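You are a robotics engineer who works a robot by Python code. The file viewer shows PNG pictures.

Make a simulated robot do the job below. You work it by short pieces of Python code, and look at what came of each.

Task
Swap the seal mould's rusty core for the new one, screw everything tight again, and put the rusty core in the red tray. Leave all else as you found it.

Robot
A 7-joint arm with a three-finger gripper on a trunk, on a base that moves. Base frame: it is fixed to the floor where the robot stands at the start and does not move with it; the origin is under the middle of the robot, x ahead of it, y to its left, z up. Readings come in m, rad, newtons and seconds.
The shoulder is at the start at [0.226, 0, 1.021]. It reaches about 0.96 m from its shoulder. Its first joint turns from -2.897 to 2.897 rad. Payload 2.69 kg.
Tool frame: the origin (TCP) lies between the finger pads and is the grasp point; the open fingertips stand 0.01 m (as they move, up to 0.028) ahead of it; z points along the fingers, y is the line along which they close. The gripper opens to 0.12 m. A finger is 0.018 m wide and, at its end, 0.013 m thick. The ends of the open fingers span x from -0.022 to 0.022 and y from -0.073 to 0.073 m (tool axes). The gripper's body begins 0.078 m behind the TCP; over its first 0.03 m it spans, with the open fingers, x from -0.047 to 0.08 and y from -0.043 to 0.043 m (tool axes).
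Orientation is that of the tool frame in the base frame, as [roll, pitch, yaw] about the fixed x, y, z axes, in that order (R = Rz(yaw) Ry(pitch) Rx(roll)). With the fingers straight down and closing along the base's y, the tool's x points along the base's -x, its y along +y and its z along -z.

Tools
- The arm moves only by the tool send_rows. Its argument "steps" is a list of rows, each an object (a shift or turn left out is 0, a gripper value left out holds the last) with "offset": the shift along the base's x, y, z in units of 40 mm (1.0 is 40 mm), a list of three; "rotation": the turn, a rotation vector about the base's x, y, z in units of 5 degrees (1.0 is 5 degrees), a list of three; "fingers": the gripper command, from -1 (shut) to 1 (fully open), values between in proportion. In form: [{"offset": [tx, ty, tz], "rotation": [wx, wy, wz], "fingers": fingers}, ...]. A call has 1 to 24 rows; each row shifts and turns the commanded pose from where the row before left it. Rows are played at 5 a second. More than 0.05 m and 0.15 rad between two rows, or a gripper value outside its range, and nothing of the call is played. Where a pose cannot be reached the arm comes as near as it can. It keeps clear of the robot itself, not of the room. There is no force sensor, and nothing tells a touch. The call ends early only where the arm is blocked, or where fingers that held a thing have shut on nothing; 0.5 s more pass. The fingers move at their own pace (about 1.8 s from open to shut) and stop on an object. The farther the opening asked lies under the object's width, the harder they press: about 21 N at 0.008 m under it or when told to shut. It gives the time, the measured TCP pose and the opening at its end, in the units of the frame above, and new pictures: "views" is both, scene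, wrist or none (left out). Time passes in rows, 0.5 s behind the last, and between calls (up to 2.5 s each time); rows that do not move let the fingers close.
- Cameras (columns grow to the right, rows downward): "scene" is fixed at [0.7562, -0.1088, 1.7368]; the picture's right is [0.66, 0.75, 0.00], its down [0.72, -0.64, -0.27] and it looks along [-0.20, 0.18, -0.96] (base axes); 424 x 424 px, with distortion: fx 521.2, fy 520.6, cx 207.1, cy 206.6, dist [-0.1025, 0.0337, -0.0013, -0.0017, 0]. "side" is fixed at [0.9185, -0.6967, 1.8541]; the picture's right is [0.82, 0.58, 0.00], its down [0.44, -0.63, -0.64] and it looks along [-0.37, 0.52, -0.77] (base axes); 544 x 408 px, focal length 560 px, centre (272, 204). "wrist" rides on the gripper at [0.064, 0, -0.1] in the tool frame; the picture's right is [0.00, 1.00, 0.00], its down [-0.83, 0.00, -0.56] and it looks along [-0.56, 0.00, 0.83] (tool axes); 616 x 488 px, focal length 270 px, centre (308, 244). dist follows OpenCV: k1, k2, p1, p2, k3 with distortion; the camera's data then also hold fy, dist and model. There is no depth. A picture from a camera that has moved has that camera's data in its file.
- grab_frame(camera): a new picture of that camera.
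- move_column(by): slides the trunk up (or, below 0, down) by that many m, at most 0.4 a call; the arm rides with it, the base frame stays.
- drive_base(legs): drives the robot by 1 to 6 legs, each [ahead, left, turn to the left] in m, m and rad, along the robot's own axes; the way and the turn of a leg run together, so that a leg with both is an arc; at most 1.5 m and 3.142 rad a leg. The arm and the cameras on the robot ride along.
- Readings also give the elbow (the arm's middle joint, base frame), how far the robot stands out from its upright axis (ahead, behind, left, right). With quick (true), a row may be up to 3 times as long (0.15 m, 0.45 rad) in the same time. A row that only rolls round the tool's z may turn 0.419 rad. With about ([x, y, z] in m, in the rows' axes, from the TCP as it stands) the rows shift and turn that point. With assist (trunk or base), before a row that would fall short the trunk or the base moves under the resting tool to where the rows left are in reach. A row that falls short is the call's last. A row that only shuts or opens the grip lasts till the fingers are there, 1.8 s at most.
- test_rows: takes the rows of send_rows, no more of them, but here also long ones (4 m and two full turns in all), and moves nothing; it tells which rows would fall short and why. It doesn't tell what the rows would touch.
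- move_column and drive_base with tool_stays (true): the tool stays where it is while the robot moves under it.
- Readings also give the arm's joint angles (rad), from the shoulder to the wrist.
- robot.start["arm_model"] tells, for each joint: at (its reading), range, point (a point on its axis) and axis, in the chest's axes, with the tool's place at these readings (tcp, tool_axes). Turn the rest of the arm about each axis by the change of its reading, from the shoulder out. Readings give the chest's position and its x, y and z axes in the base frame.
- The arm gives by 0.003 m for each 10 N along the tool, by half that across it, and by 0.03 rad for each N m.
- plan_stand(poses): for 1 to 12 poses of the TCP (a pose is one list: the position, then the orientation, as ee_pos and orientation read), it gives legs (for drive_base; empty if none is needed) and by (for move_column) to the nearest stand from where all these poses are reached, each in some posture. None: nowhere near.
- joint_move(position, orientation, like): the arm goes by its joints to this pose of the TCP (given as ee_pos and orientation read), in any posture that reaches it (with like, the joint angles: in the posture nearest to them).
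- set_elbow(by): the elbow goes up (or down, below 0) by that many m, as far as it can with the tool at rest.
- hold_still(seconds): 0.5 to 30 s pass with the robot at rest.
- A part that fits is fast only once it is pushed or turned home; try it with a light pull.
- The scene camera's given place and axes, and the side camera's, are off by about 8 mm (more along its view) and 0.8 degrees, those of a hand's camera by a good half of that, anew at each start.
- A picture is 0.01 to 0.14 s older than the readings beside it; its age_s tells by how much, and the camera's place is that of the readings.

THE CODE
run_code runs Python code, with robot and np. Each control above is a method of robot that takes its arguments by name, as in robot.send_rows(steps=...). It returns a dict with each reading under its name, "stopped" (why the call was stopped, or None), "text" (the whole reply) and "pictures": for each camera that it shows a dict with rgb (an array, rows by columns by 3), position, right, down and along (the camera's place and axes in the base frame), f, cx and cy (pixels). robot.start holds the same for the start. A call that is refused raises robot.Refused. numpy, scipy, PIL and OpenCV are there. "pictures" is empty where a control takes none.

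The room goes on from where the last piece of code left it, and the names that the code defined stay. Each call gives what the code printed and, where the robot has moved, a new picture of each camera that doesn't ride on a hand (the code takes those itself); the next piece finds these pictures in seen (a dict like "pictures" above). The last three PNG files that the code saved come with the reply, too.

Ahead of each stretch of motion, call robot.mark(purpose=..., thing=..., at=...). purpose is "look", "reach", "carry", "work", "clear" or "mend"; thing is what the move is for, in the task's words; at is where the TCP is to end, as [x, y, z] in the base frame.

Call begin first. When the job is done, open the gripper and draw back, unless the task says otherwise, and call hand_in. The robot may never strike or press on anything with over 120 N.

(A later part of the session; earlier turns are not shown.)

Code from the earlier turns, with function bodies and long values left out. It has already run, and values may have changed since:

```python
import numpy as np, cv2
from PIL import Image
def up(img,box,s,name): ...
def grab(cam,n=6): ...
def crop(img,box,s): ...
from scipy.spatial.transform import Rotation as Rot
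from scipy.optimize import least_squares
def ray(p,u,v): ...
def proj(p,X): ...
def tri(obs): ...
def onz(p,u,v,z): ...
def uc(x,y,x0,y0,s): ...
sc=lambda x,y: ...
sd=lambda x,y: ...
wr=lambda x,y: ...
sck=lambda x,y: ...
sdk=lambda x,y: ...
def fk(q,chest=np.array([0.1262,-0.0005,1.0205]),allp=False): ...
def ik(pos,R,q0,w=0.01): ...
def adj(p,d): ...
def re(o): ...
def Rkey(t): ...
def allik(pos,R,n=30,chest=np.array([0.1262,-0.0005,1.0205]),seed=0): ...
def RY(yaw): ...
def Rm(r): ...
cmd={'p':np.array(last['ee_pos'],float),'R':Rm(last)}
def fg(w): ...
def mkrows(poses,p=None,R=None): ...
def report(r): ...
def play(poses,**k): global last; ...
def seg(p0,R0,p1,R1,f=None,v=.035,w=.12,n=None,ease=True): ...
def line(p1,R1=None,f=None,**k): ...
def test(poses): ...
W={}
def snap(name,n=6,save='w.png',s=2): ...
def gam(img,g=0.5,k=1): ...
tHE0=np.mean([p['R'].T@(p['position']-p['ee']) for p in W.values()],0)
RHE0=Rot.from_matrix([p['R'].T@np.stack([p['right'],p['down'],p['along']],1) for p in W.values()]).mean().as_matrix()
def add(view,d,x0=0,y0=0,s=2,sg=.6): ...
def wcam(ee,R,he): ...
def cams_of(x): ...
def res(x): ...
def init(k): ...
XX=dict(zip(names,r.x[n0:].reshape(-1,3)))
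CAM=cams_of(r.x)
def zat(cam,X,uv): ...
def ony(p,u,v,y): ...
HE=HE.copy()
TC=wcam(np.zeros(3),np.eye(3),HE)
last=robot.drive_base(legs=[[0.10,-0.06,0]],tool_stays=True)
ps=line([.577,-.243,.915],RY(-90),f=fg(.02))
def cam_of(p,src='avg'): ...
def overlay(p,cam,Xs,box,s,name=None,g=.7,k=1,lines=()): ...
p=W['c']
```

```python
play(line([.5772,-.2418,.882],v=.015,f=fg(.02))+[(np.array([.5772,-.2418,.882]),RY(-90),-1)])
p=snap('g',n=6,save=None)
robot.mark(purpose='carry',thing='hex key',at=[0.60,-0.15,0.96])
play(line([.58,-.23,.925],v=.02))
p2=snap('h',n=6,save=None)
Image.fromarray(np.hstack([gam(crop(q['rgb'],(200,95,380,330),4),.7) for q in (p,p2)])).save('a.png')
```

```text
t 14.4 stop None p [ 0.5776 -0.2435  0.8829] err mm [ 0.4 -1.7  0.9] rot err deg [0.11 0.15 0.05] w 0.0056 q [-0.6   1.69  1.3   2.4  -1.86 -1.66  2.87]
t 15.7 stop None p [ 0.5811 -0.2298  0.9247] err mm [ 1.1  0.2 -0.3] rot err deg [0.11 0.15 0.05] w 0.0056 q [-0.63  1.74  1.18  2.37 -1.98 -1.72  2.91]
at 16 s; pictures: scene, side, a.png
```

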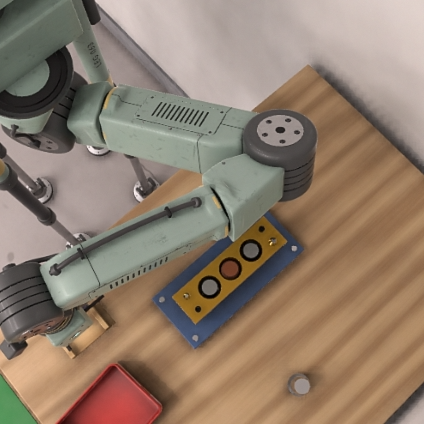

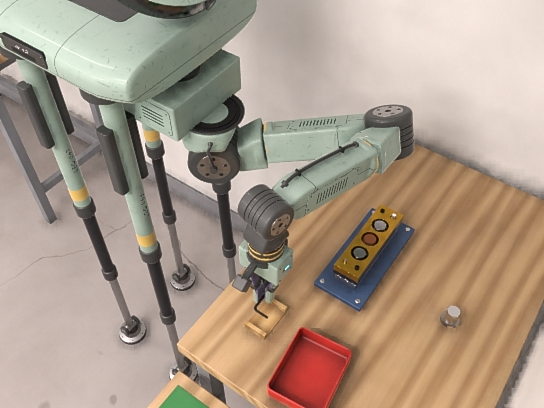

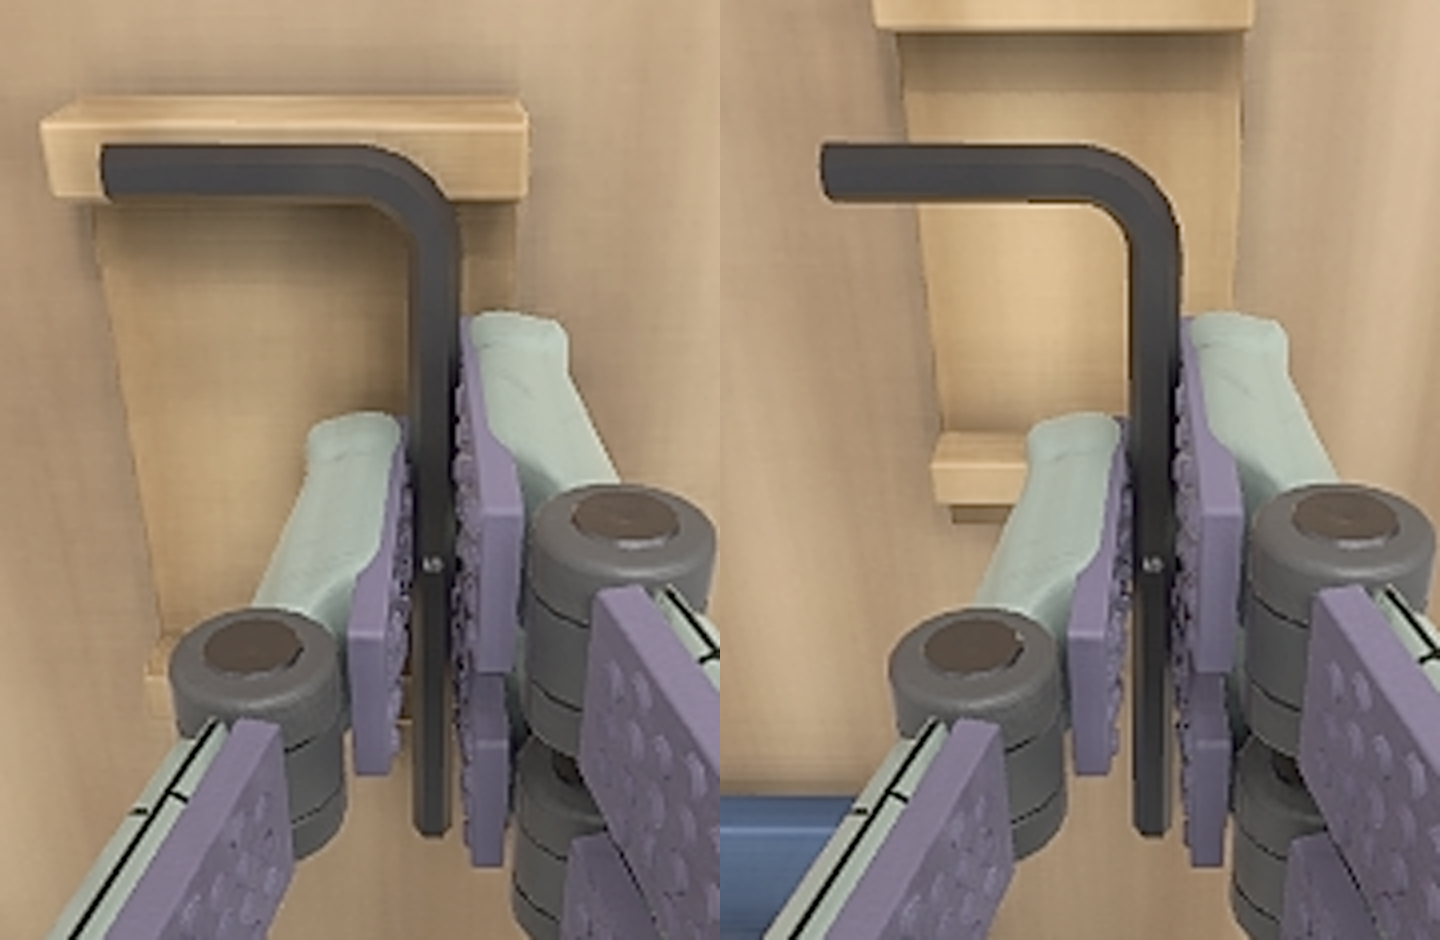

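```python
def Rx(a):return Rot.from_euler('x',a,degrees=True).as_matrix()
def Ry(a):return Rot.from_euler('y',a,degrees=True).as_matrix()
def Rz(a):return Rot.from_euler('z',a,degrees=True).as_matrix()
print(onz(TC,*uc(822-720,172,200,95,4),.0148),onz(TC,*uc(1153-720,835,200,95,4),.013))
def swiv(s,back=0,xs=.041,zA=.0148,yf=-.1012):
    t=40*(1-s);ph=np.radians(40+50*s)
    R=Rx(-t)@RY(0)
    A=np.array([.663,yf-.0325*np.cos(ph)-.0025*np.sin(ph)-back,.910+.0325*np.sin(ph)-.0025*np.cos(ph)+.002*s])
    return (A-R@np.array([xs,0,zA]),R,-1)
a=swiv(0,.012);print(a)
ps=line(a[0],a[1],w=.13)
for q in ps:print((q[0]+q[1]@np.array([.041,-.033,.0148])).round(3),end='')
ps+=[swiv(0,.006),swiv(0,.001)]+[swiv(s) for s in np.linspace(0,.5,7)[1:]]
robot.mark(purpose='work',thing='hex key',at=[float(v) for v in swiv(1)[0]])
print(len(ps))
if test(ps):
    play(ps);snap('r1',save='a.png')
```

```text
[ 0.041  -0.0335  0.0148] [-0.0516  0.      0.013 ]
(array([ 0.622 , -0.1302,  0.9403]), array([[ 1.    ,  0.    ,  0.    ],
       [ 0.    , -0.766 , -0.6428],
       [ 0.    ,  0.6428, -0.766 ]]), -1)
[ 0.617 -0.266  0.911][ 0.624 -0.254  0.912][ 0.63  -0.242  0.913][ 0.636 -0.23   0.914][ 0.642 -0.218  0.914][ 0.646 -0.206  0.914][ 0.651 -0.193  0.914][ 0.654 -0.18   0.913][ 0.657 -0.168  0.913][ 0.66  -0.155  0.912][ 0.661 -0.143  0.911][ 0.662 -0.131  0.91 ][ 0.663 -0.12   0.908][ 0.663 -0.114  0.908]22
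every row is in reach
t 20.3 stop None p [ 0.6212 -0.1123  0.9536] err mm [-0.8 -0.2  0.3] rot err deg [-0.26  0.06 -0.34] w 0.0056 q [-1.29  1.67  1.1   2.37 -2.13 -1.48  1.98]
at 20 s; pictures: scene, side, a.png
```

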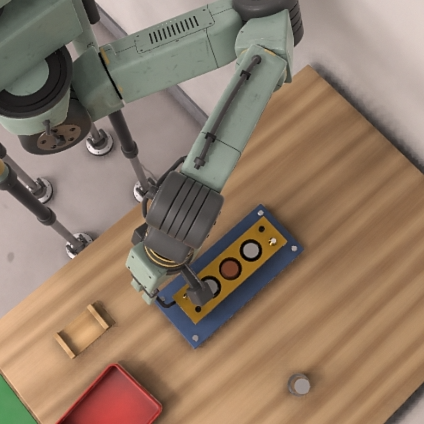

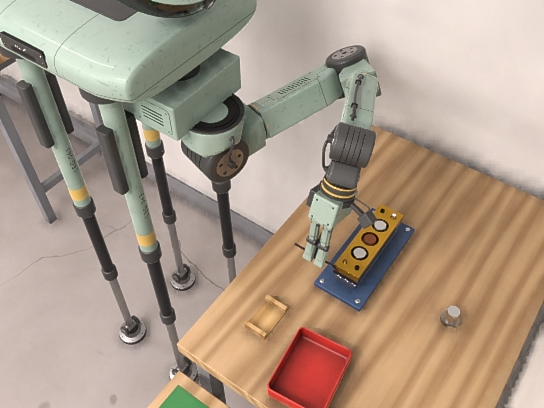

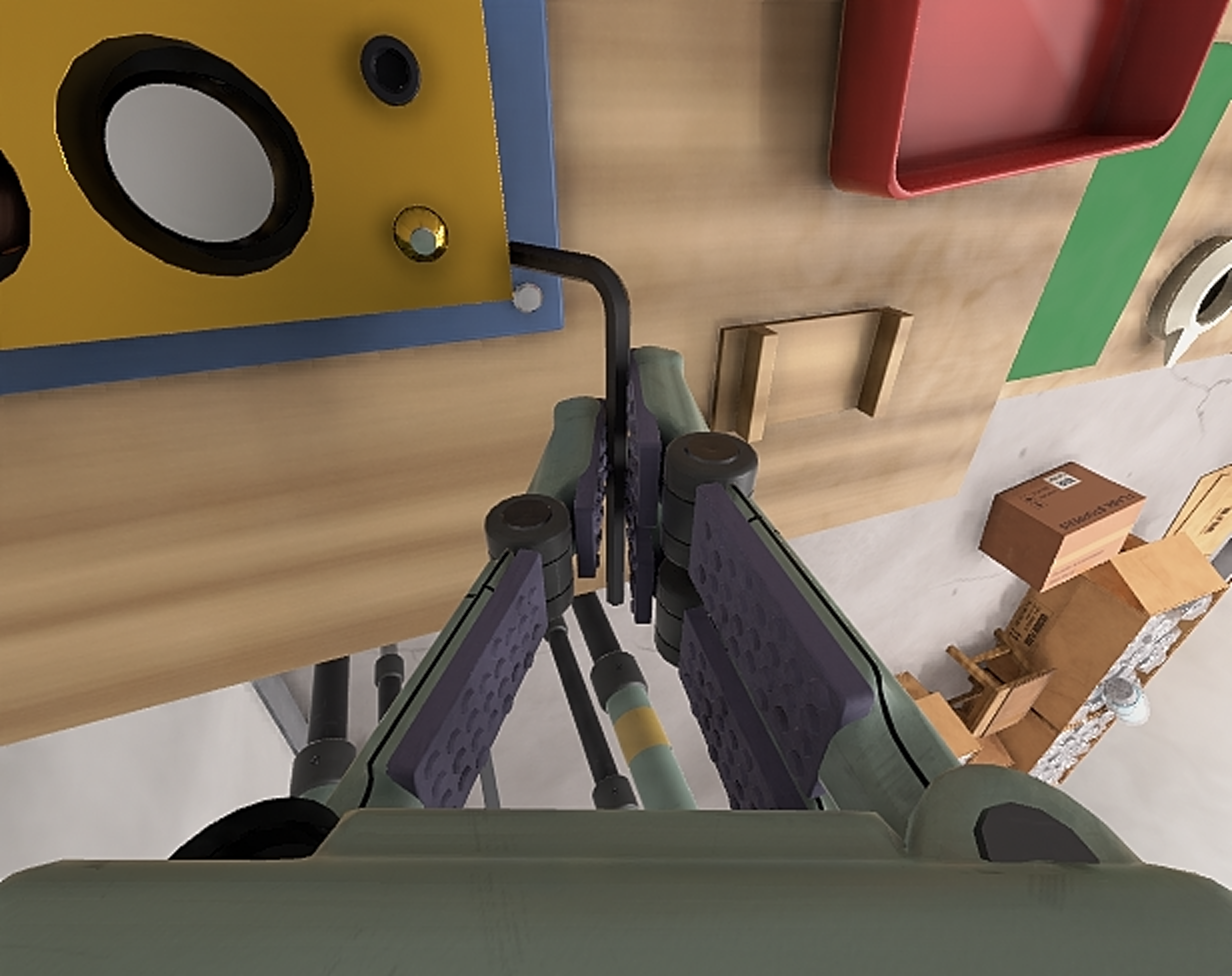

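```python
play([swiv(s) for s in np.linspace(.5,1,7)[1:-1]]+[swiv(1,-.0003)])
p=snap('r2',save=None)
Image.fromarray(gam(crop(p['rgb'],(200,20,400,320),4),.6)).save('a.png')
```

```text
t 21.9 stop None p [ 0.6214 -0.1045  0.961 ] err mm [-0.6 -1.1  1.7] rot err deg [-0.26  0.   -0.17] w 0.005 q [-1.16  1.92  1.13  2.34 -2.13 -1.62  1.87]
at 22 s; pictures: scene, side, a.png
```

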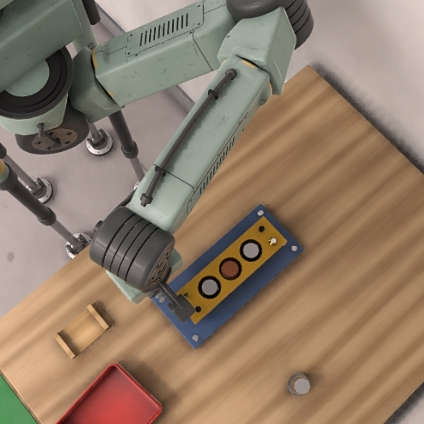

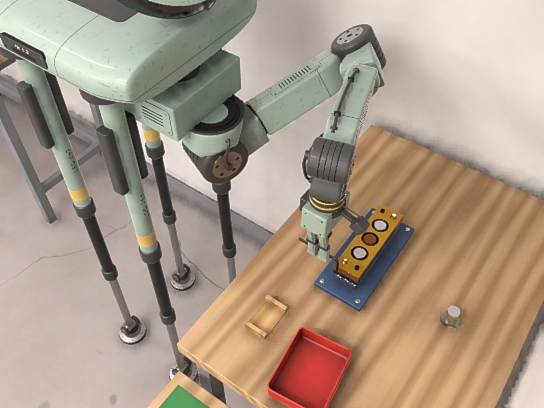

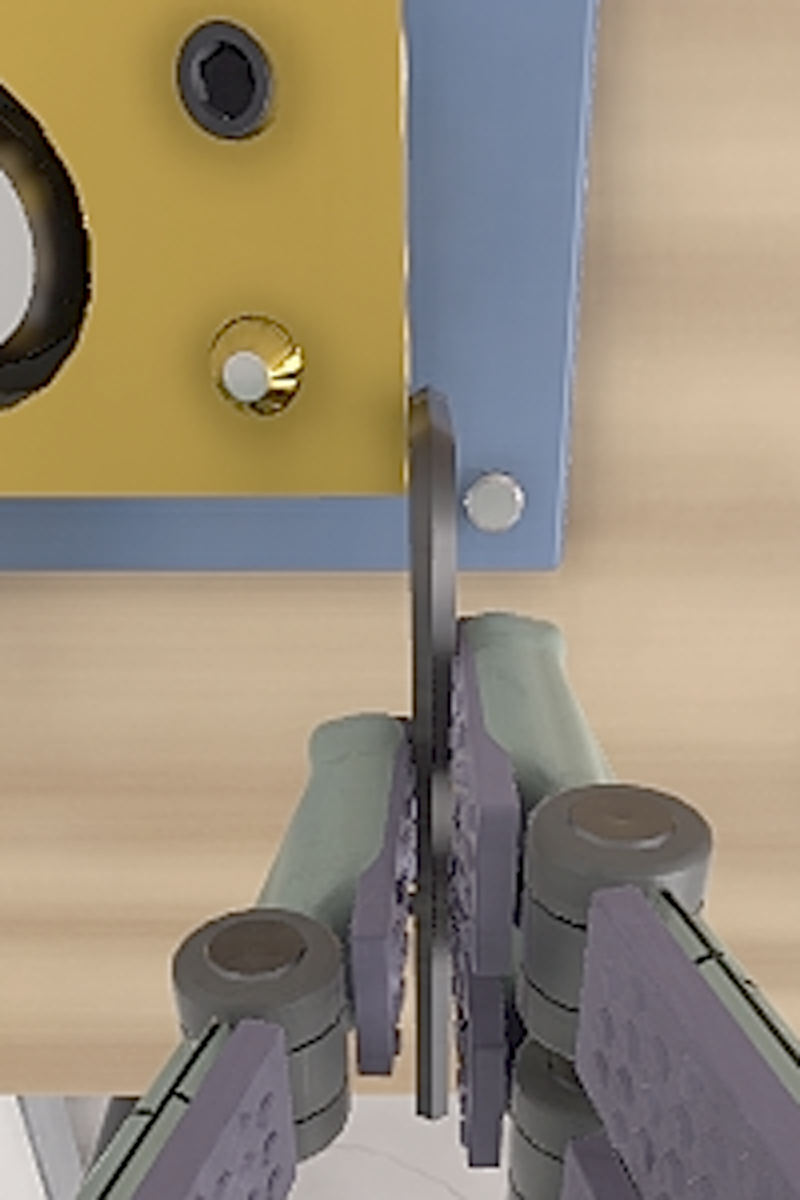

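```python
def fixed(c,n=16):
    q=dict(CAM[c]);q['rgb']=grab(c,n)['rgb'];return q
sdp=fixed('side',24)
def keyline(k,LS=.0333,LL=.0925):  # k = corner x,z, pitch(deg; + lowers the bend side)
    a=np.radians(k[2]);e1=np.array([np.cos(a),0,np.sin(a)]);e2=np.array([-np.sin(a),0,np.cos(a)]);c=np.array([k[0],0,k[1]]);r=.008
    arc=[c-r*e1+r*e2+r*(np.sin(t)*e1-np.cos(t)*e2) for t in np.linspace(0,np.pi/2,7)]
    return np.array([c-LL*e1]+arc+[c+LS*e2]),e1,e2
def pose_of(p):
    c=cam_of(p);R=np.stack([c['right'],c['down'],c['along']],1)@np.stack([TC['right'],TC['down'],TC['along']],1).T
    return c['position']-R@TC['position'],R
e,R=pose_of(W['r2']);print(e)
L=keyline([.041,.017,0])[0]@R.T+e
a=overlay(sdp,sdp,[],(288,225,358,295),10);b=overlay(sdp,sdp,XX.values(),(288,225,358,295),10,lines=[L])
Image.fromarray(np.hstack([a,b])).save('a.png')
Image.fromarray(np.hstack([gam(crop(W['r2']['rgb'],(292,108,324,148),14),.6),gam(crop(W['r2']['rgb'],(292,275,324,315),14),.6),gam(crop(W['h']['rgb'],(292,275,324,315),14),.6)])).save('b.png')
```

```text
[ 0.6218 -0.104   0.9604]
at 22 s; pictures: a.png, b.png
```

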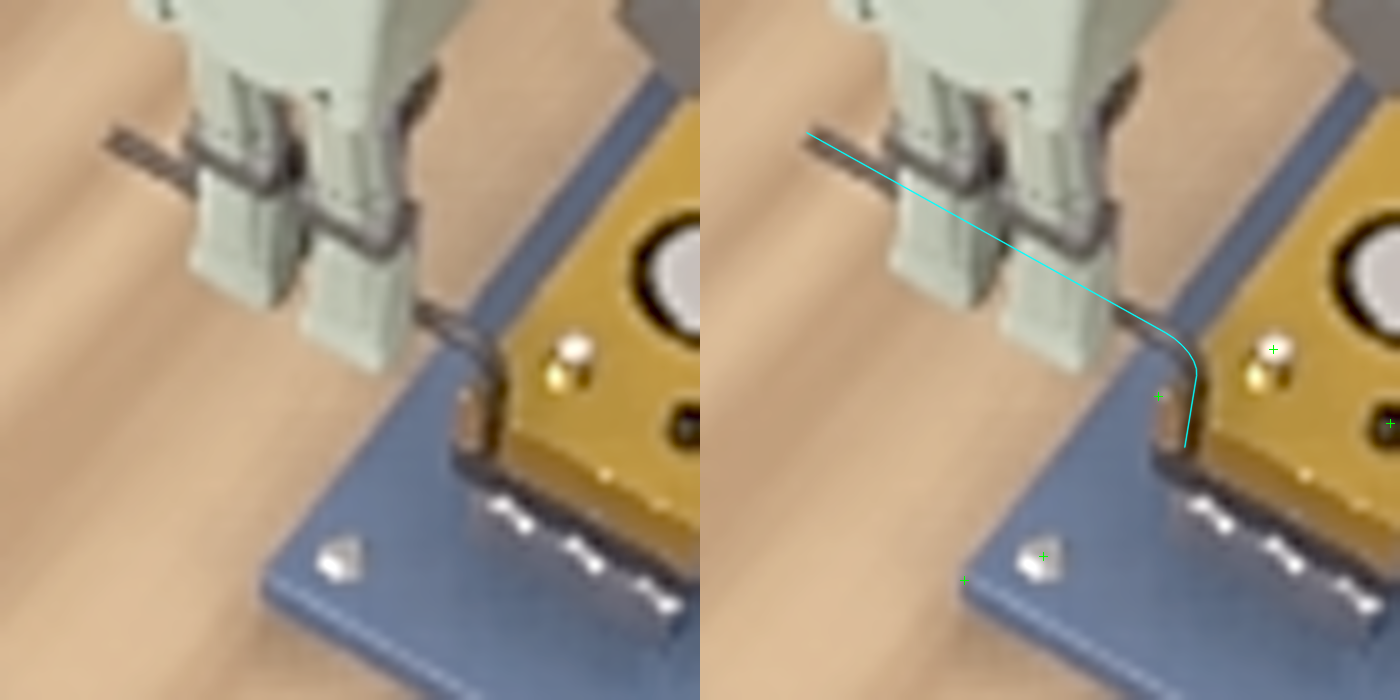

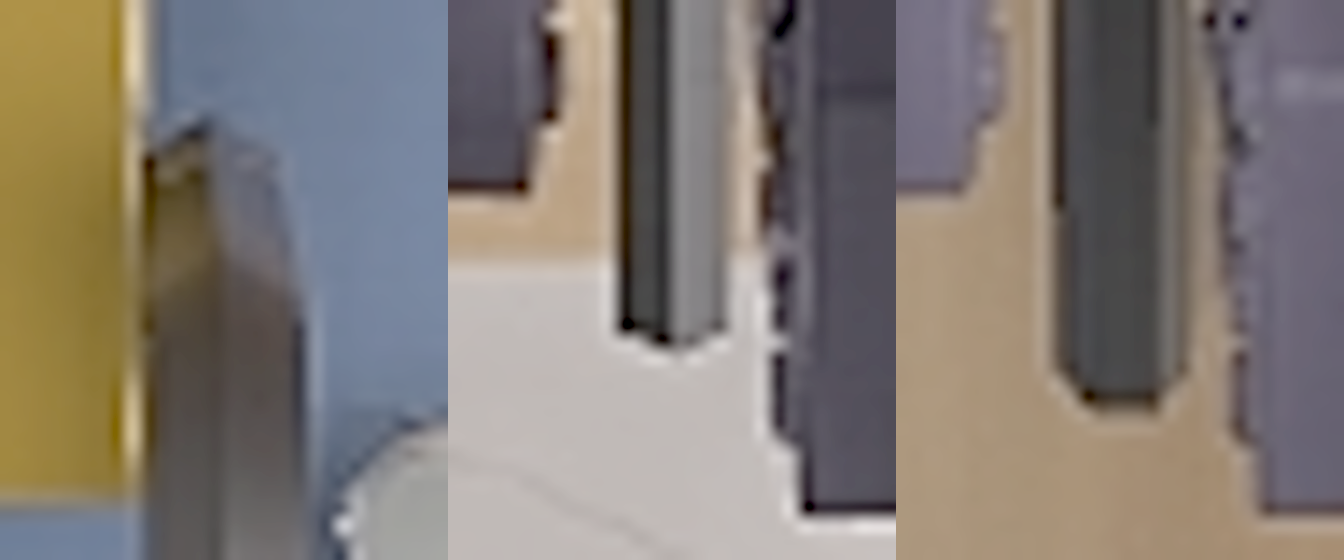

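```python
print('end before',onz(TC,*uc(1122-896,412,292,275,14),.0148-.0025))
def fitkey(tipuv,enduv,x0=.041,LL=.0925,LS=.0333):
    def f(k):
        L,e1,e2=keyline(k,LS,LL)
        t=L[-1]+.00285*e1+[0,k[3],0];en=L[0]-.00285*e2
        return np.r_[(proj(TC,t)[0]-tipuv)/.2,(proj(TC,en)[0,1]-enduv[1])/.2,(k[0]-x0)/.0005,k[2]/3]
    r=least_squares(f,[.041,.018,0,0],x_scale=[.001,.001,1,.001]);L=keyline(r.x,LS,LL)[0]
    print('key',r.x,'tip',L[-1]+[0,r.x[3],0],r.fun);return r.x,L[-1]+[0,r.x[3],0]
KP,TIP=fitkey(uc(207,117,292,108,14),uc(672-448,350,292,275,14))
from scipy.ndimage import map_coordinates
def yel(img):
    f=img.astype(float);return (f[...,0]+f[...,1])/2-f[...,2]
def lum(img): return img.astype(float).mean(2)
def edges(ch,cam,P,N,rad=3,minc=2):
    # P points, N 3D outward normals; strongest falling edge of ch along the normal
    uv=proj(cam,P);T=np.cross(N,[0,0,1.]);t=proj(cam,P+T*1e-4)-uv;n=np.stack([t[:,1],-t[:,0]],1);n/=np.linalg.norm(n,axis=1)[:,None]
    n*=np.sign(((proj(cam,P+N*1e-4)-uv)*n).sum(1))[:,None]
    s=np.arange(-rad-1,rad+1.01,.125);Q=uv[:,None]+n[:,None]*s[None,:,None]
    v=map_coordinates(ch,[Q[...,1],Q[...,0]],order=3,mode='nearest');g=v[:,:-8]-v[:,8:];sm=s[4:-4]
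    i=g.argmax(1);gm=g.max(1)
    ok=(i>2)&(i<len(sm)-3)&(gm>minc)&(uv[:,0]>rad)&(uv[:,1]>rad)&(uv[:,0]<ch.shape[1]-rad-1)&(uv[:,1]<ch.shape[0]-rad-1)&((P-cam['position'])@cam['along']>.03)
    return uv+n*sm[i][:,None],n,ok
def circ(c,r,n=48):
    a=np.arange(n)*2*np.pi/n;N=np.stack([np.cos(a),np.sin(a),0*a],1);return np.array(c)+r*N,N
# plate model: m=[cx,cy,z,yaw,hx,hy,pitch,r]
def plate_pts(m):
    P=[];N=[]
    for s in(-1,1):
        y=np.linspace(-.97,.97,60)*m[5];P.append(np.stack([0*y+s*m[4],y,0*y],1));N.append(np.tile([s,0,0.],(60,1)))
        x=np.linspace(-.9,.9,20)*m[4];P.append(np.stack([x,0*x+s*m[5],0*x],1));N.append(np.tile([0,s,0.],(20,1)))
    for k in(-1,0,1):
        a,b=circ([0,k*m[6],0],m[7]);P.append(a);N.append(-b)
    R=Rz(m[3]);return np.vstack(P)@R.T+m[:3],np.vstack(N)@R.T
M=np.array([.6823,-.0027,.917,0,.028,.098,.044,.0172])
def localize(p,m=None,cam=None,show=True):
    m=M if m is None else m;c0=cam_of(p) if cam is None else cam;d=np.zeros(6);ch=yel(p['rgb']);P,N=plate_pts(m)
    for rad in(5,3,2):
        E,n,ok=edges(ch,adj(c0,d),P,N,rad,8)
        r=least_squares(lambda d:np.r_[((proj(adj(c0,d),P[ok])-E[ok])*n[ok]).sum(1)/.4,d/([.001]*3+[.003]*3)],d,loss='cauchy',x_scale=.001);d=r.x
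    if show:print('loc d',d,'n',ok.sum(),'med',np.median(abs(r.fun[:-6]))*.4)
    return adj(c0,d),(E,n,ok)
for k in ['a','b','r1','r2']:
    c,_=localize(W[k])
overlay(W['r2'],c,plate_pts(M)[0],(0,0,340,170),4,'a.png');
```

```text
end before [-0.0514 -0.0001  0.0123]
key [ 0.0409  0.0203  0.8819 -0.001 ] tip [ 0.0404 -0.001   0.0536] [ 0.     -0.0267  0.0068 -0.1203  0.294 ]
loc d [ 0.0019  0.0025 -0.0069  0.0009 -0.0213 -0.0084] n 120 med 0.1282119346689144
loc d [ 0.0001  0.0006 -0.0004  0.001   0.003  -0.0005] n 262 med 0.18985173439575548
loc d [-0.0007 -0.0014  0.002   0.0002 -0.0003  0.0039] n 71 med 0.11065877997087184
loc d [-0.0024  0.0004 -0.0029 -0.0006  0.0131  0.0067] n 124 med 0.127639381618452
at 22 s; pictures: a.png
```

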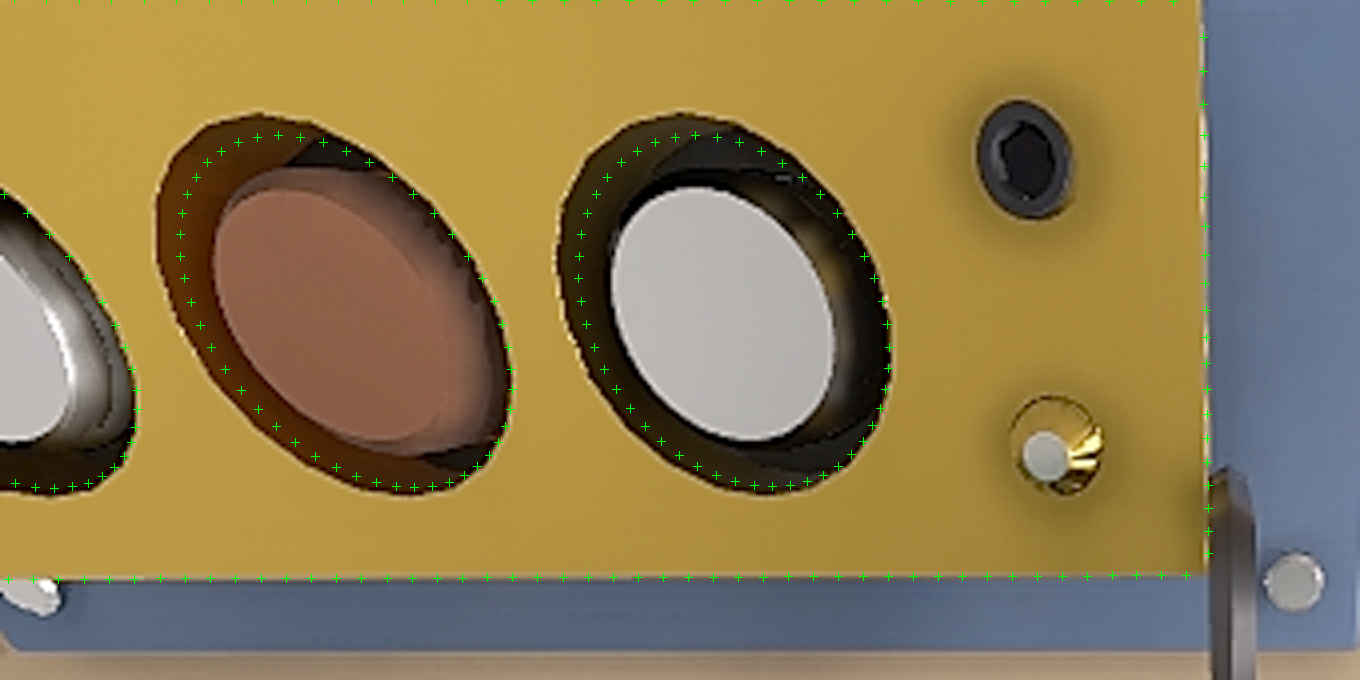

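```python
M[7]=.0186
def joint_fit(keys,M,free=range(8)):
    free=list(free);c0=[cam_of(W[k]) for k in keys];ch=[yel(W[k]['rgb']) for k in keys];x=np.r_[M[free],np.zeros(6*len(keys))];nf=len(free)
    def mm(x):m=M.copy();m[free]=x[:nf];return m
    for rad in(5,3,2):
        P,N=plate_pts(mm(x));EE=[edges(ch[i],adj(c0[i],x[nf+6*i:nf+6+6*i]),P,N,rad,8) for i in range(len(keys))]
        def f(x):
            P=plate_pts(mm(x))[0];r=[]
            for i,(E,n,ok) in enumerate(EE):
                d=x[nf+6*i:nf+6+6*i];e=((proj(adj(c0[i],d),P[ok])-E[ok])*n[ok]).sum(1)/.4
                r+=[np.sign(e)*np.sqrt(np.log1p(e*e))*.6,d/([.0005]*3+[.002]*3)]
            return np.concatenate(r)
        x=least_squares(f,x,x_scale='jac').x
    print(mm(x));print(x[nf:].reshape(-1,6))
    return mm(x),{k:adj(c0[i],x[nf+6*i:nf+6+6*i]) for i,k in enumerate(keys)}
M,LC=joint_fit(['a','b','r1','r2'],M)
def rect(p,cam,c,half=.008,n=320,g=.6,k=2.5,hexa=None):
    s=np.linspace(half,-half,n);gx,gy=np.meshgrid(s,s,indexing='ij')   # up=+X, left=+Y
    uv=proj(cam,np.stack([gx.ravel()+c[0],gy.ravel()+c[1],0*gx.ravel()+c[2]],1)).reshape(n,n,2).astype(np.float32)
    im=np.ascontiguousarray(gam(cv2.remap(p['rgb'],uv[...,0],uv[...,1],cv2.INTER_CUBIC),g,k))
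    if hexa is not None:
        sc_=(n-1)/2/half;cc=(n-1)/2
        for r_,an in[(.005,np.arange(0,360,15)),(.0034,hexa+np.arange(0,360,60)),(0,[0])]:
            for a in np.radians(an):cv2.circle(im,(int(round(cc-r_*sc_*np.sin(a))),int(round(cc-r_*sc_*np.cos(a)))),2,(0,255,0),-1)
    return im
SR=M[:3]+[.014,-.080,.005];SL=M[:3]+[-.014,.080,.005]
Image.fromarray(np.vstack([np.hstack([rect(W[k],LC[k],SR,hexa=-4,n=400) for k in ['a','b','r1']]),np.hstack([rect(W['r2'],LC['r2'],SR,hexa=-4,n=400),rect(W['b'],LC['b'],SL,hexa=0,n=400),rect(W['b'],LC['b'],SL,n=400)])])).save('a.png')
```

```text
[ 0.682  -0.0032  0.9183  0.0245  0.0278  0.0973  0.0436  0.0181]
[[-0.      0.0001 -0.0001 -0.0005  0.0005 -0.0001]
 [ 0.0005  0.0006 -0.0001 -0.0018  0.0014 -0.0016]
 [-0.0001 -0.0004  0.     -0.     -0.0006  0.0017]
 [-0.0005 -0.0002  0.0002  0.0001 -0.0006  0.0005]]
at 22 s; pictures: a.png
```

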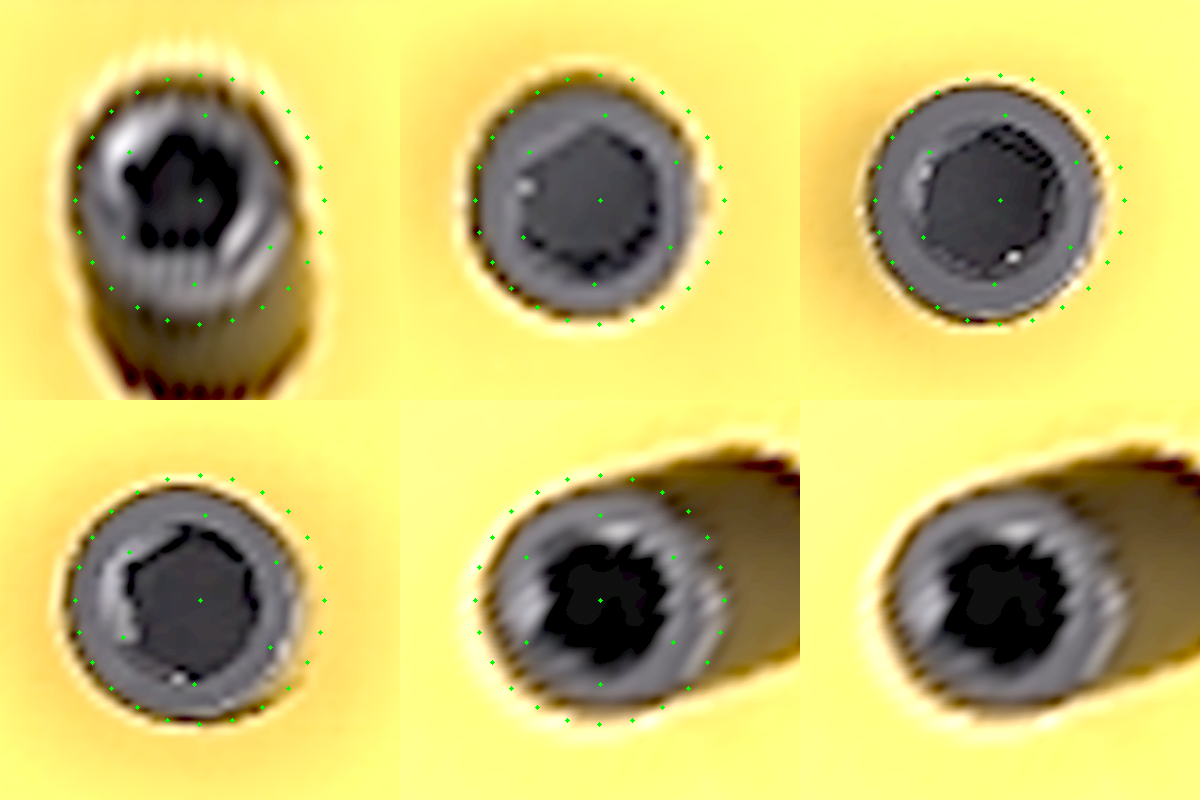

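```python
M[4:7]=[.028,.098,.044]
M,LC=joint_fit(['a','b','r1','r2'],M,[0,1,2,3,7])
SR=M[:3]+[.014,-.080,.006];SL=M[:3]+[-.014,.080,.006]
def kpose(tip,yaw): R=RY(yaw);return (np.array(tip)-R@TIP,R,-1)
def chain(wps,f=None,**k):
    out=[];p,R=cmd['p'],cmd['R']
    for a in wps:
        out+=seg(p,R,a[0],a[1],a[2] if len(a)>2 else f,**k);p,R=a[0],a[1]
    return out
goal=kpose(SR+[0,0,.0025],-5)
robot.mark(purpose='carry',thing='hex key',at=[float(v) for v in goal[0]])
ps=chain([kpose([.664,-.106,.924],0),kpose([.680,-.097,.933],-3),kpose(SR+[-.002,-.002,.008],-5),goal],v=.012,ease=False)
if test(ps):
    play(ps);p=snap('i0',n=10,save=None);c,_=localize(p)
    def hand_from(c):
        R=np.stack([c['right'],c['down'],c['along']],1)@np.stack([TC['right'],TC['down'],TC['along']],1).T
        return c['position']-R@TC['position'],R
    e,R=hand_from(c);print('tip-screw mm',(e+R@TIP-SR)*1e3)
    a=overlay(p,c,[],(278,90,338,160),11,g=.6,k=2);b=overlay(p,c,circ(SR,.005,24)[0],(278,90,338,160),11,g=.6,k=2)
    Image.fromarray(np.hstack([a,b])).save('a.png')
```

```text
[ 0.6821 -0.0025  0.9172  0.0187  0.028   0.098   0.044   0.0182]
[[-0.0006  0.     -0.0004 -0.0001  0.0002 -0.0007]
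 [ 0.0004  0.0003 -0.0004 -0.0012  0.0012 -0.0016]
 [-0.0003 -0.0006  0.      0.0002 -0.001   0.0017]
 [-0.0004 -0.0004  0.0002  0.0004 -0.0007  0.0006]]
every row is in reach
t 23.7 stop None p [ 0.6554 -0.0801  0.9805] err mm [-0.4 -0.2  1.3] rot err deg [-0.2   0.08 -0.33] w 0.005 q [-1.16  1.89  1.13  2.22 -2.1  -1.71  2.06]
loc d [ 0.0004 -0.0005  0.0002 -0.0017  0.0003  0.0007] n 290 med 0.12399032242803919
tip-screw mm [-0.3001 -0.4821  3.0027]
at 24 s; pictures: scene, side, a.png
```

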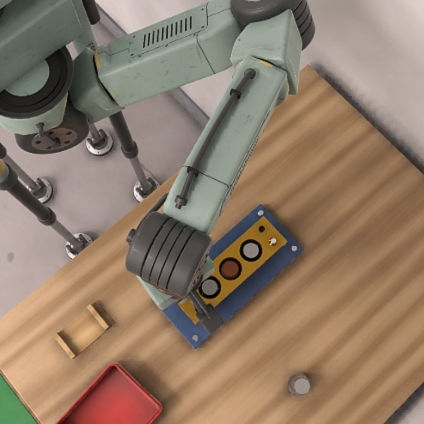

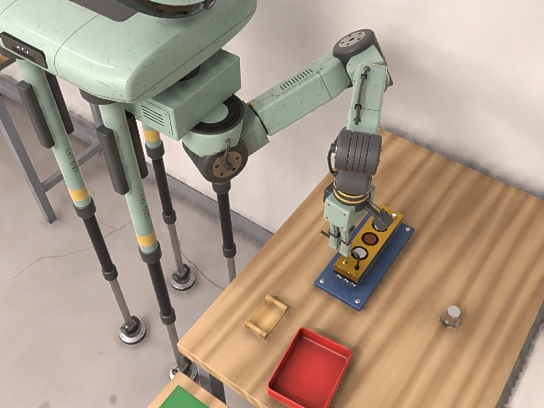

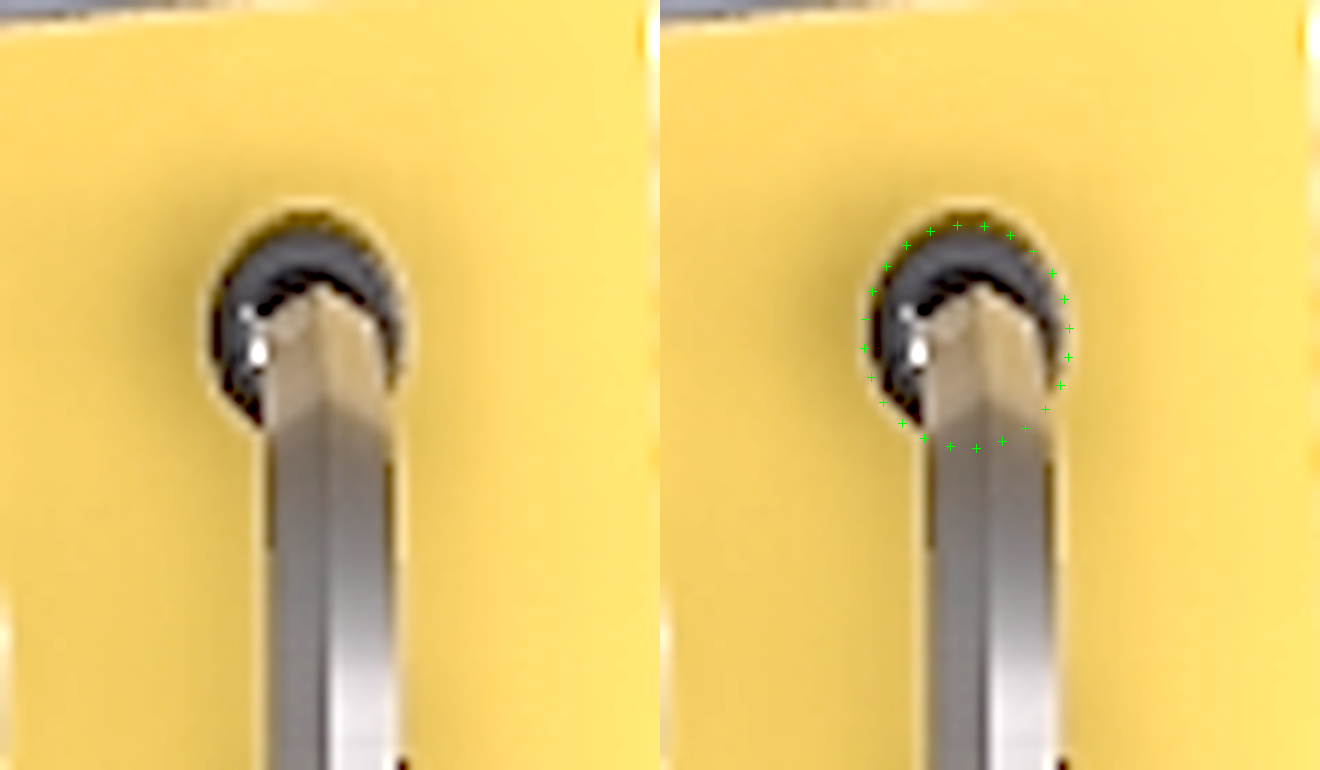

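```python
KP,TIP=fitkey((306.5,115.5),uc(672-448,350,292,275,14))
e,R=hand_from(c);BIAS=e+R@TIP-(cmd['p']+cmd['R']@TIP);print('bias',BIAS*1e3,'tip-screw',(e+R@TIP-SR)*1e3)
def kview(name,S,save='a.png'):
    global c,e,R
    p=snap(name,n=8,save=None);c,_=localize(p);e,R=hand_from(c);p['loc']=c
    print('tip-screw mm',((e+R@TIP-S)*1e3).round(2),'bias',((e+R@TIP-cmd['p']-cmd['R']@TIP)*1e3).round(2),'yaw',np.degrees(np.arctan2(R[1,0],R[0,0])).round(1))
    L,e1,e2=keyline(KP);ref=[L[-1]+.00285*e1+[0,KP[3],0],L[0]-.00285*e2]+list((circ(S,.005,12)[0]-e)@R)
    a=overlay(p,TC,ref,(278,90,338,160),10,g=.6,k=1.6);b=overlay(p,TC,ref,(288,260,328,330),10,g=.6)
    d=gam(crop(p['rgb'],(188,0,428,350),2),.8)
    Image.fromarray(np.hstack([a,b,d])).save(save)
    return e+R@TIP-cmd['p']-cmd['R']@TIP
robot.mark(purpose='work',thing='right screw of the seal mould',at=[float(v) for v in kpose(SR-[0,0,.0033],-5)[0]])
play([kpose(SR-BIAS+[0,0,z],-4.7) for z in(.0015,0,-.0012,-.0023,-.0033)])
kview('i1',SR)
```

```text
key [ 0.041   0.0195  0.4274 -0.0009] tip [ 0.0407 -0.0009  0.0528] [ 0.     -0.0129  0.0033 -0.0585  0.1425]
bias [-0.2989 -0.4808  0.5025] tip-screw [-0.0137 -0.6058  3.7322]
t 25.0 stop None p [ 0.6557 -0.0793  0.9741] err mm [-0.1  0.2  1.9] rot err deg [-0.21  0.02 -0.06] w 0.005 q [-1.16  1.89  1.14  2.23 -2.09 -1.69  2.06]
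loc d [-0.0007 -0.0002 -0.0004 -0.0032  0.001   0.0006] n 286 med 0.12363896328360419
tip-screw mm [ 0.55  0.15 -2.13] bias [ 0.25 -0.33  1.67] yaw -4.7
at 25 s; pictures: scene, side, a.png
```

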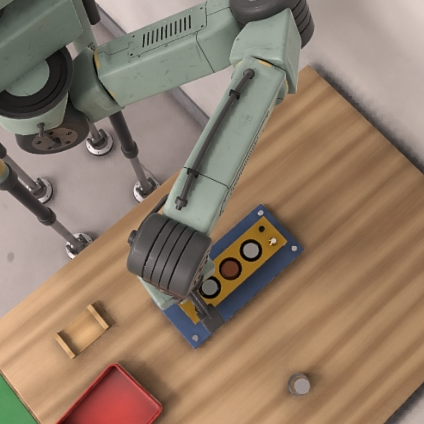

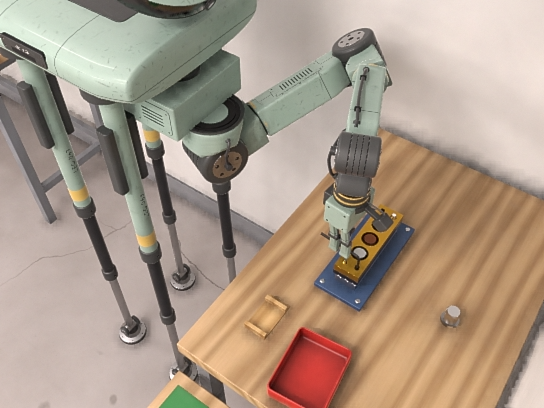

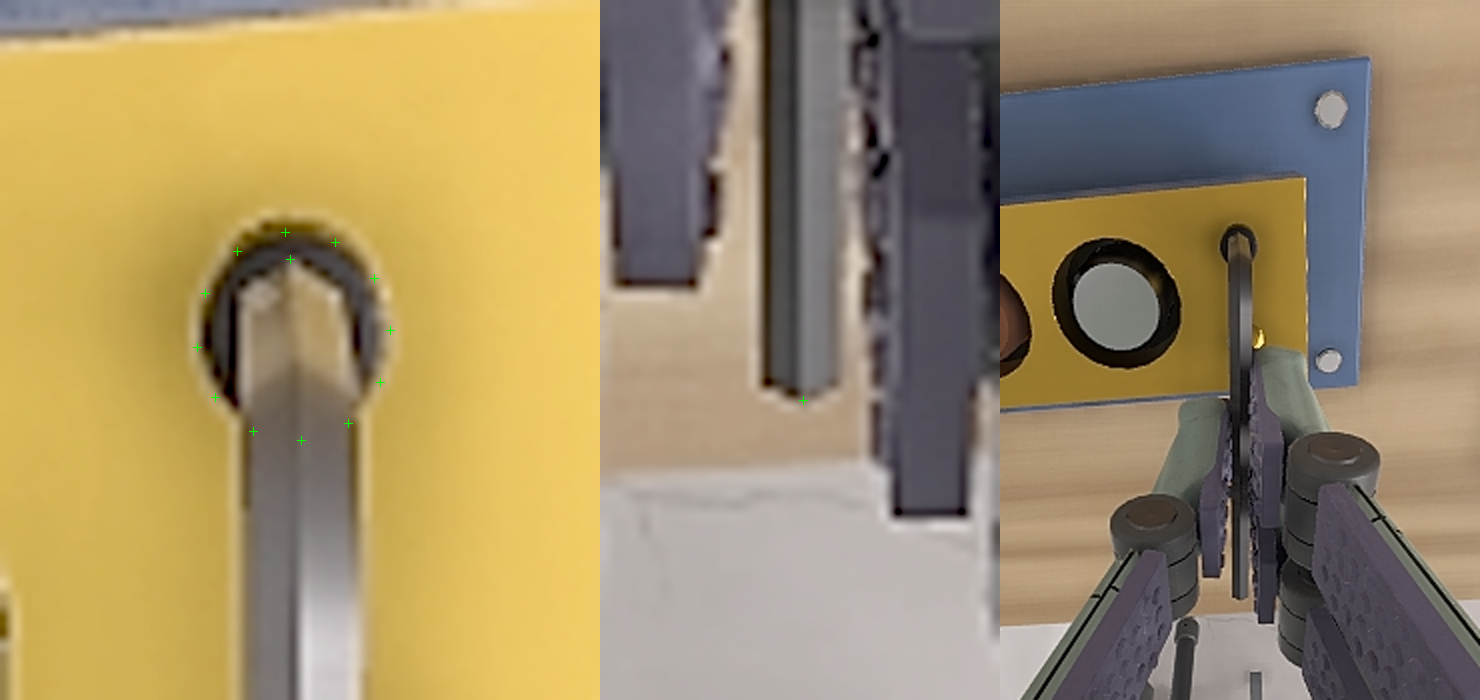

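```python
play([kpose(SR-BIAS+[-.0002,0,z],-4.7) for z in(-.0041,-.0048)])
kview('i2',SR)
```

```text
t 25.7 stop None p [ 0.6561 -0.0802  0.9746] err mm [ 0.5 -0.7  3.9] rot err deg [-0.22 -0.21  0.  ] w 0.005 q [-1.16  1.89  1.14  2.23 -2.09 -1.69  2.05]
loc d [ 0.0001 -0.0002 -0.0002 -0.0025  0.0013  0.0001] n 284 med 0.12446264606047677
tip-screw mm [-0.07  0.12 -2.77] bias [-0.17 -0.37  2.54] yaw -4.7
at 26 s; pictures: scene, side, a.png
```

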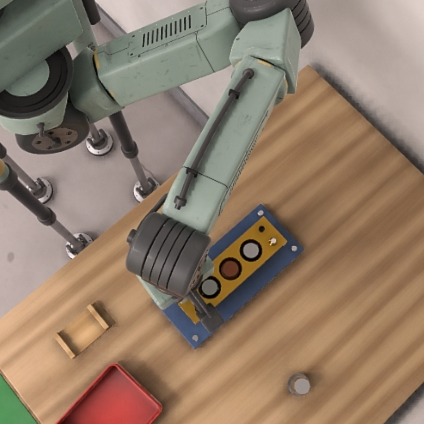

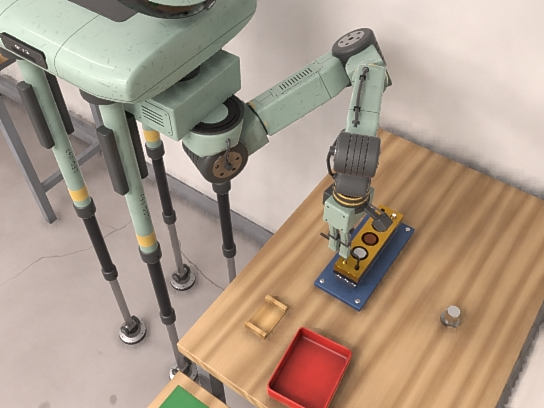

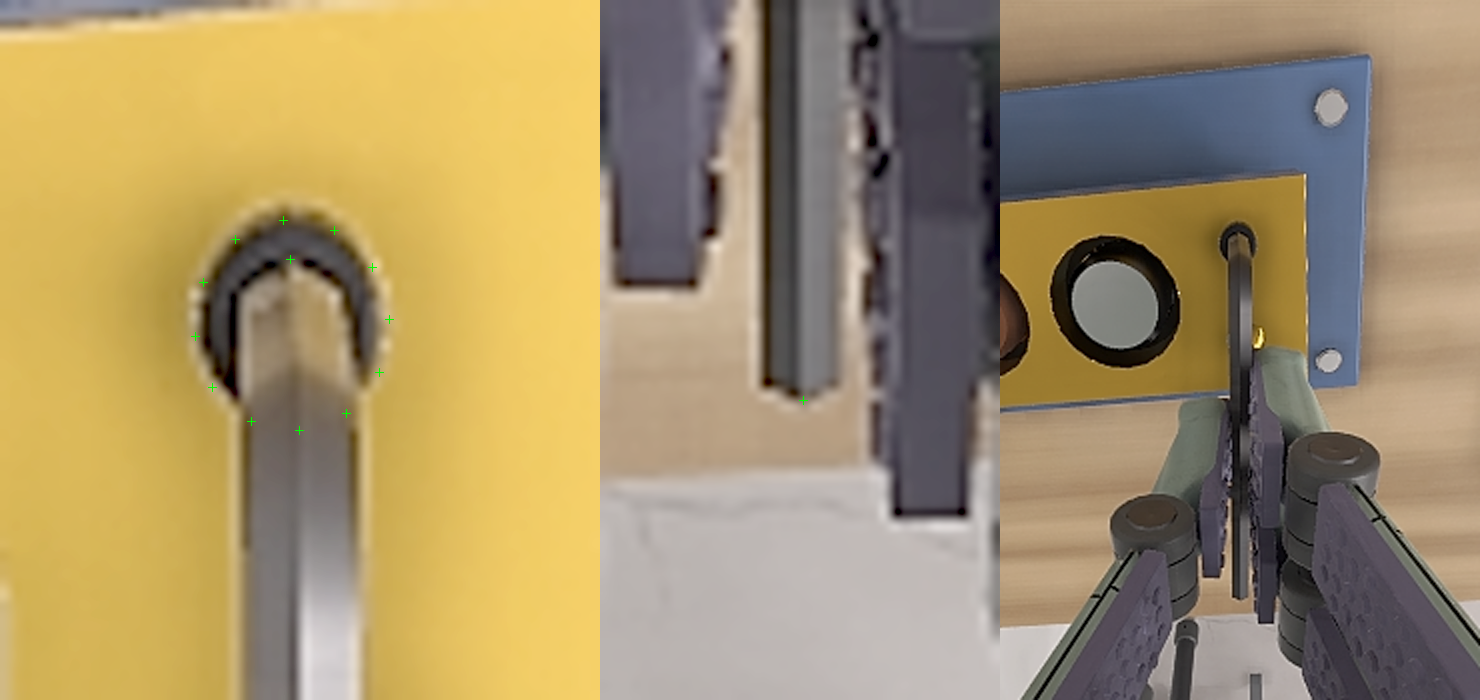

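```python
BIAS=np.array([-.0001,-.0004,.0005])
robot.mark(purpose='work',thing='right screw of the seal mould',at=[float(v) for v in kpose(SR-[0,0,.0033],250)[0]])
play([kpose(SR-BIAS+[0,0,-.0045],y) for y in np.arange(-2,41,6)])
kview('i3',SR)
```

```text
t 27.8 stop None p [ 0.6666 -0.1094  0.974 ] err mm [ 1.  -0.5  3. ] rot err deg [-0.14  0.11  0.05] w 0.005 q [-1.07  1.92  1.18  2.2  -2.09 -1.66  1.23]
loc d [-0.0004 -0.0007  0.001  -0.0013 -0.0007  0.0006] n 161 med 0.12023599842084527
tip-screw mm [-0.3   0.24 -4.68] bias [-0.4  -0.16  0.32] yaw 40.0
at 28 s; pictures: scene, side, a.png
```

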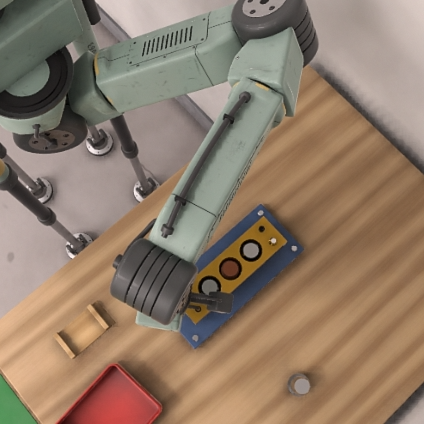

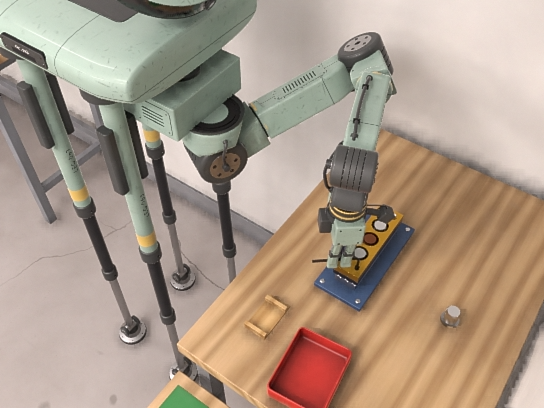

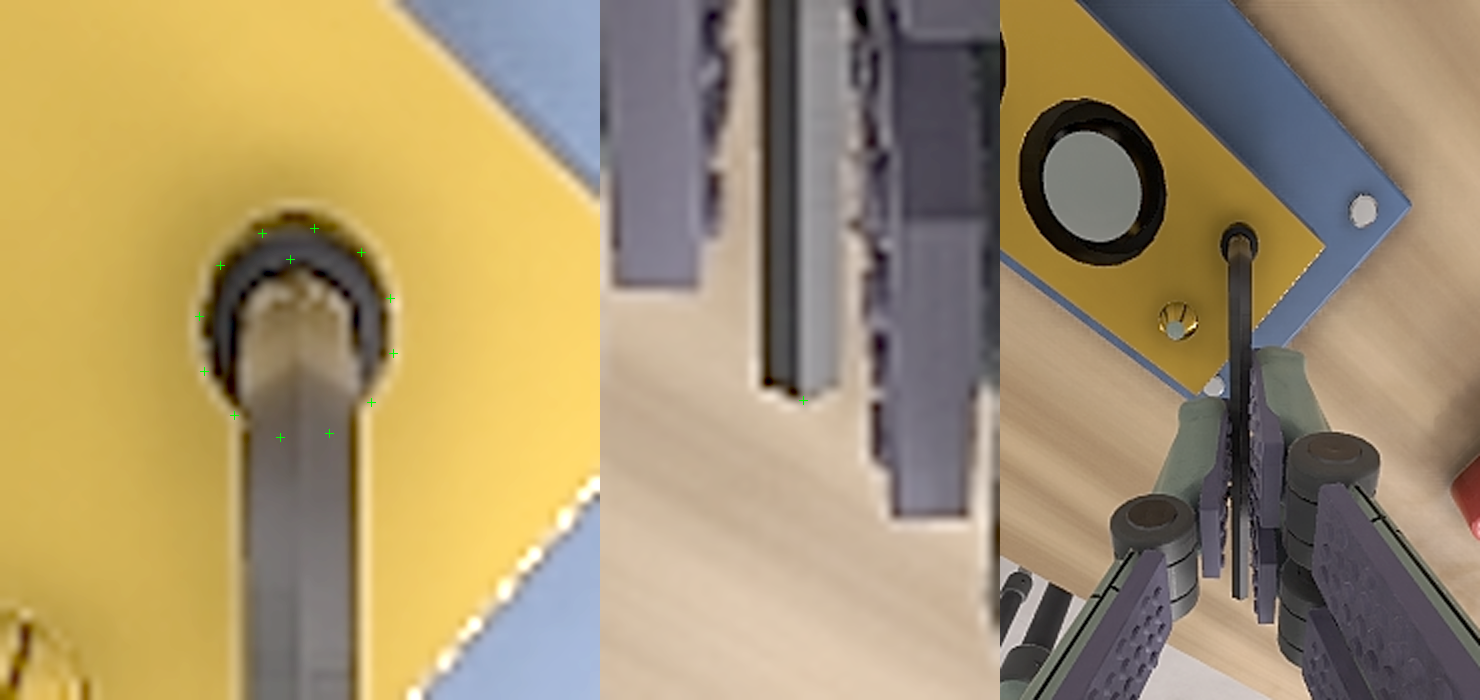

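```python
def stroke(S,y0,y1,h0,depth=.0038,pitch=.001,step=8.3):
    n=int(np.ceil(abs(y1-y0)/step));ys=np.linspace(y0,y1,n+1)[1:]
    return [kpose(S-BIAS+[0,0,h0-depth+pitch*(y-y0)/360],y) for y in ys]
def liftout(S,y,h,up=.006):
    return [kpose(S-BIAS+[0,0,h+z],y) for z in(-.0032,0,up)]
def rollto(p1,y0,y1,step=16):
    n=int(np.ceil(abs(y1-y0)/step));st=np.r_[.5,np.ones(n-1),.5];s=np.cumsum(st)/st.sum();p0=cmd['p'].copy()
    return [(p0+(p1-p0)*a,RY(y0+(y1-y0)*a),-1) for a in s]
ps=stroke(SR,40,262,.0001)+liftout(SR,258,.0007)
if test(ps):
    play(ps[:14]);kview('i4',SR,'b.png');play(ps[14:])
    play(rollto(kpose(SR-BIAS+[0,0,.007],-45)[0],258,45),quick=True)
    p=snap('m1',n=12,save='c.png',s=1);c,_=localize(p);p['loc']=c
    Image.fromarray(np.hstack([rect(p,c,SR,n=500),rect(p,c,SR,n=500,hexa=-45)])).save('a.png')
```

```text
every row is in reach
t 31.0 stop None p [ 0.7325 -0.0984  0.9731] err mm [-1.   0.1  1. ] rot err deg [ 0.24 -0.11 -0.24] w 0.005 q [-1.    1.94  1.28  2.   -2.02 -1.66 -0.64]
loc d [-0.0009 -0.0006 -0.0003  0.0011 -0.0004  0.0003] n 156 med 0.12045513259913446
tip-screw mm [-0.34  0.62 -3.49] bias [-0.44  0.22  0.4 ] yaw 155.0
t 34.6 stop None p [ 0.703  -0.0414  0.9824] err mm [-0.8  0.7  0.2] rot err deg [-0.04  0.1  -0.04] w 0.005 q [-1.2   1.95  1.23  2.08 -2.07 -1.67 -2.33]
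t 38.1 stop None p [ 0.6674 -0.0525  0.9832] err mm [0.6 1.4 0.7] rot err deg [-0.02 -0.1  -0.31] w 0.005 q [-1.19  1.84  1.11  2.19 -2.06 -1.76  1.25]
loc d [-0.0001  0.0004  0.0002 -0.0007 -0.0004 -0.0008] n 213 med 0.10958986127539774
at 38 s; pictures: scene, side, b.png, c.png, a.png
```

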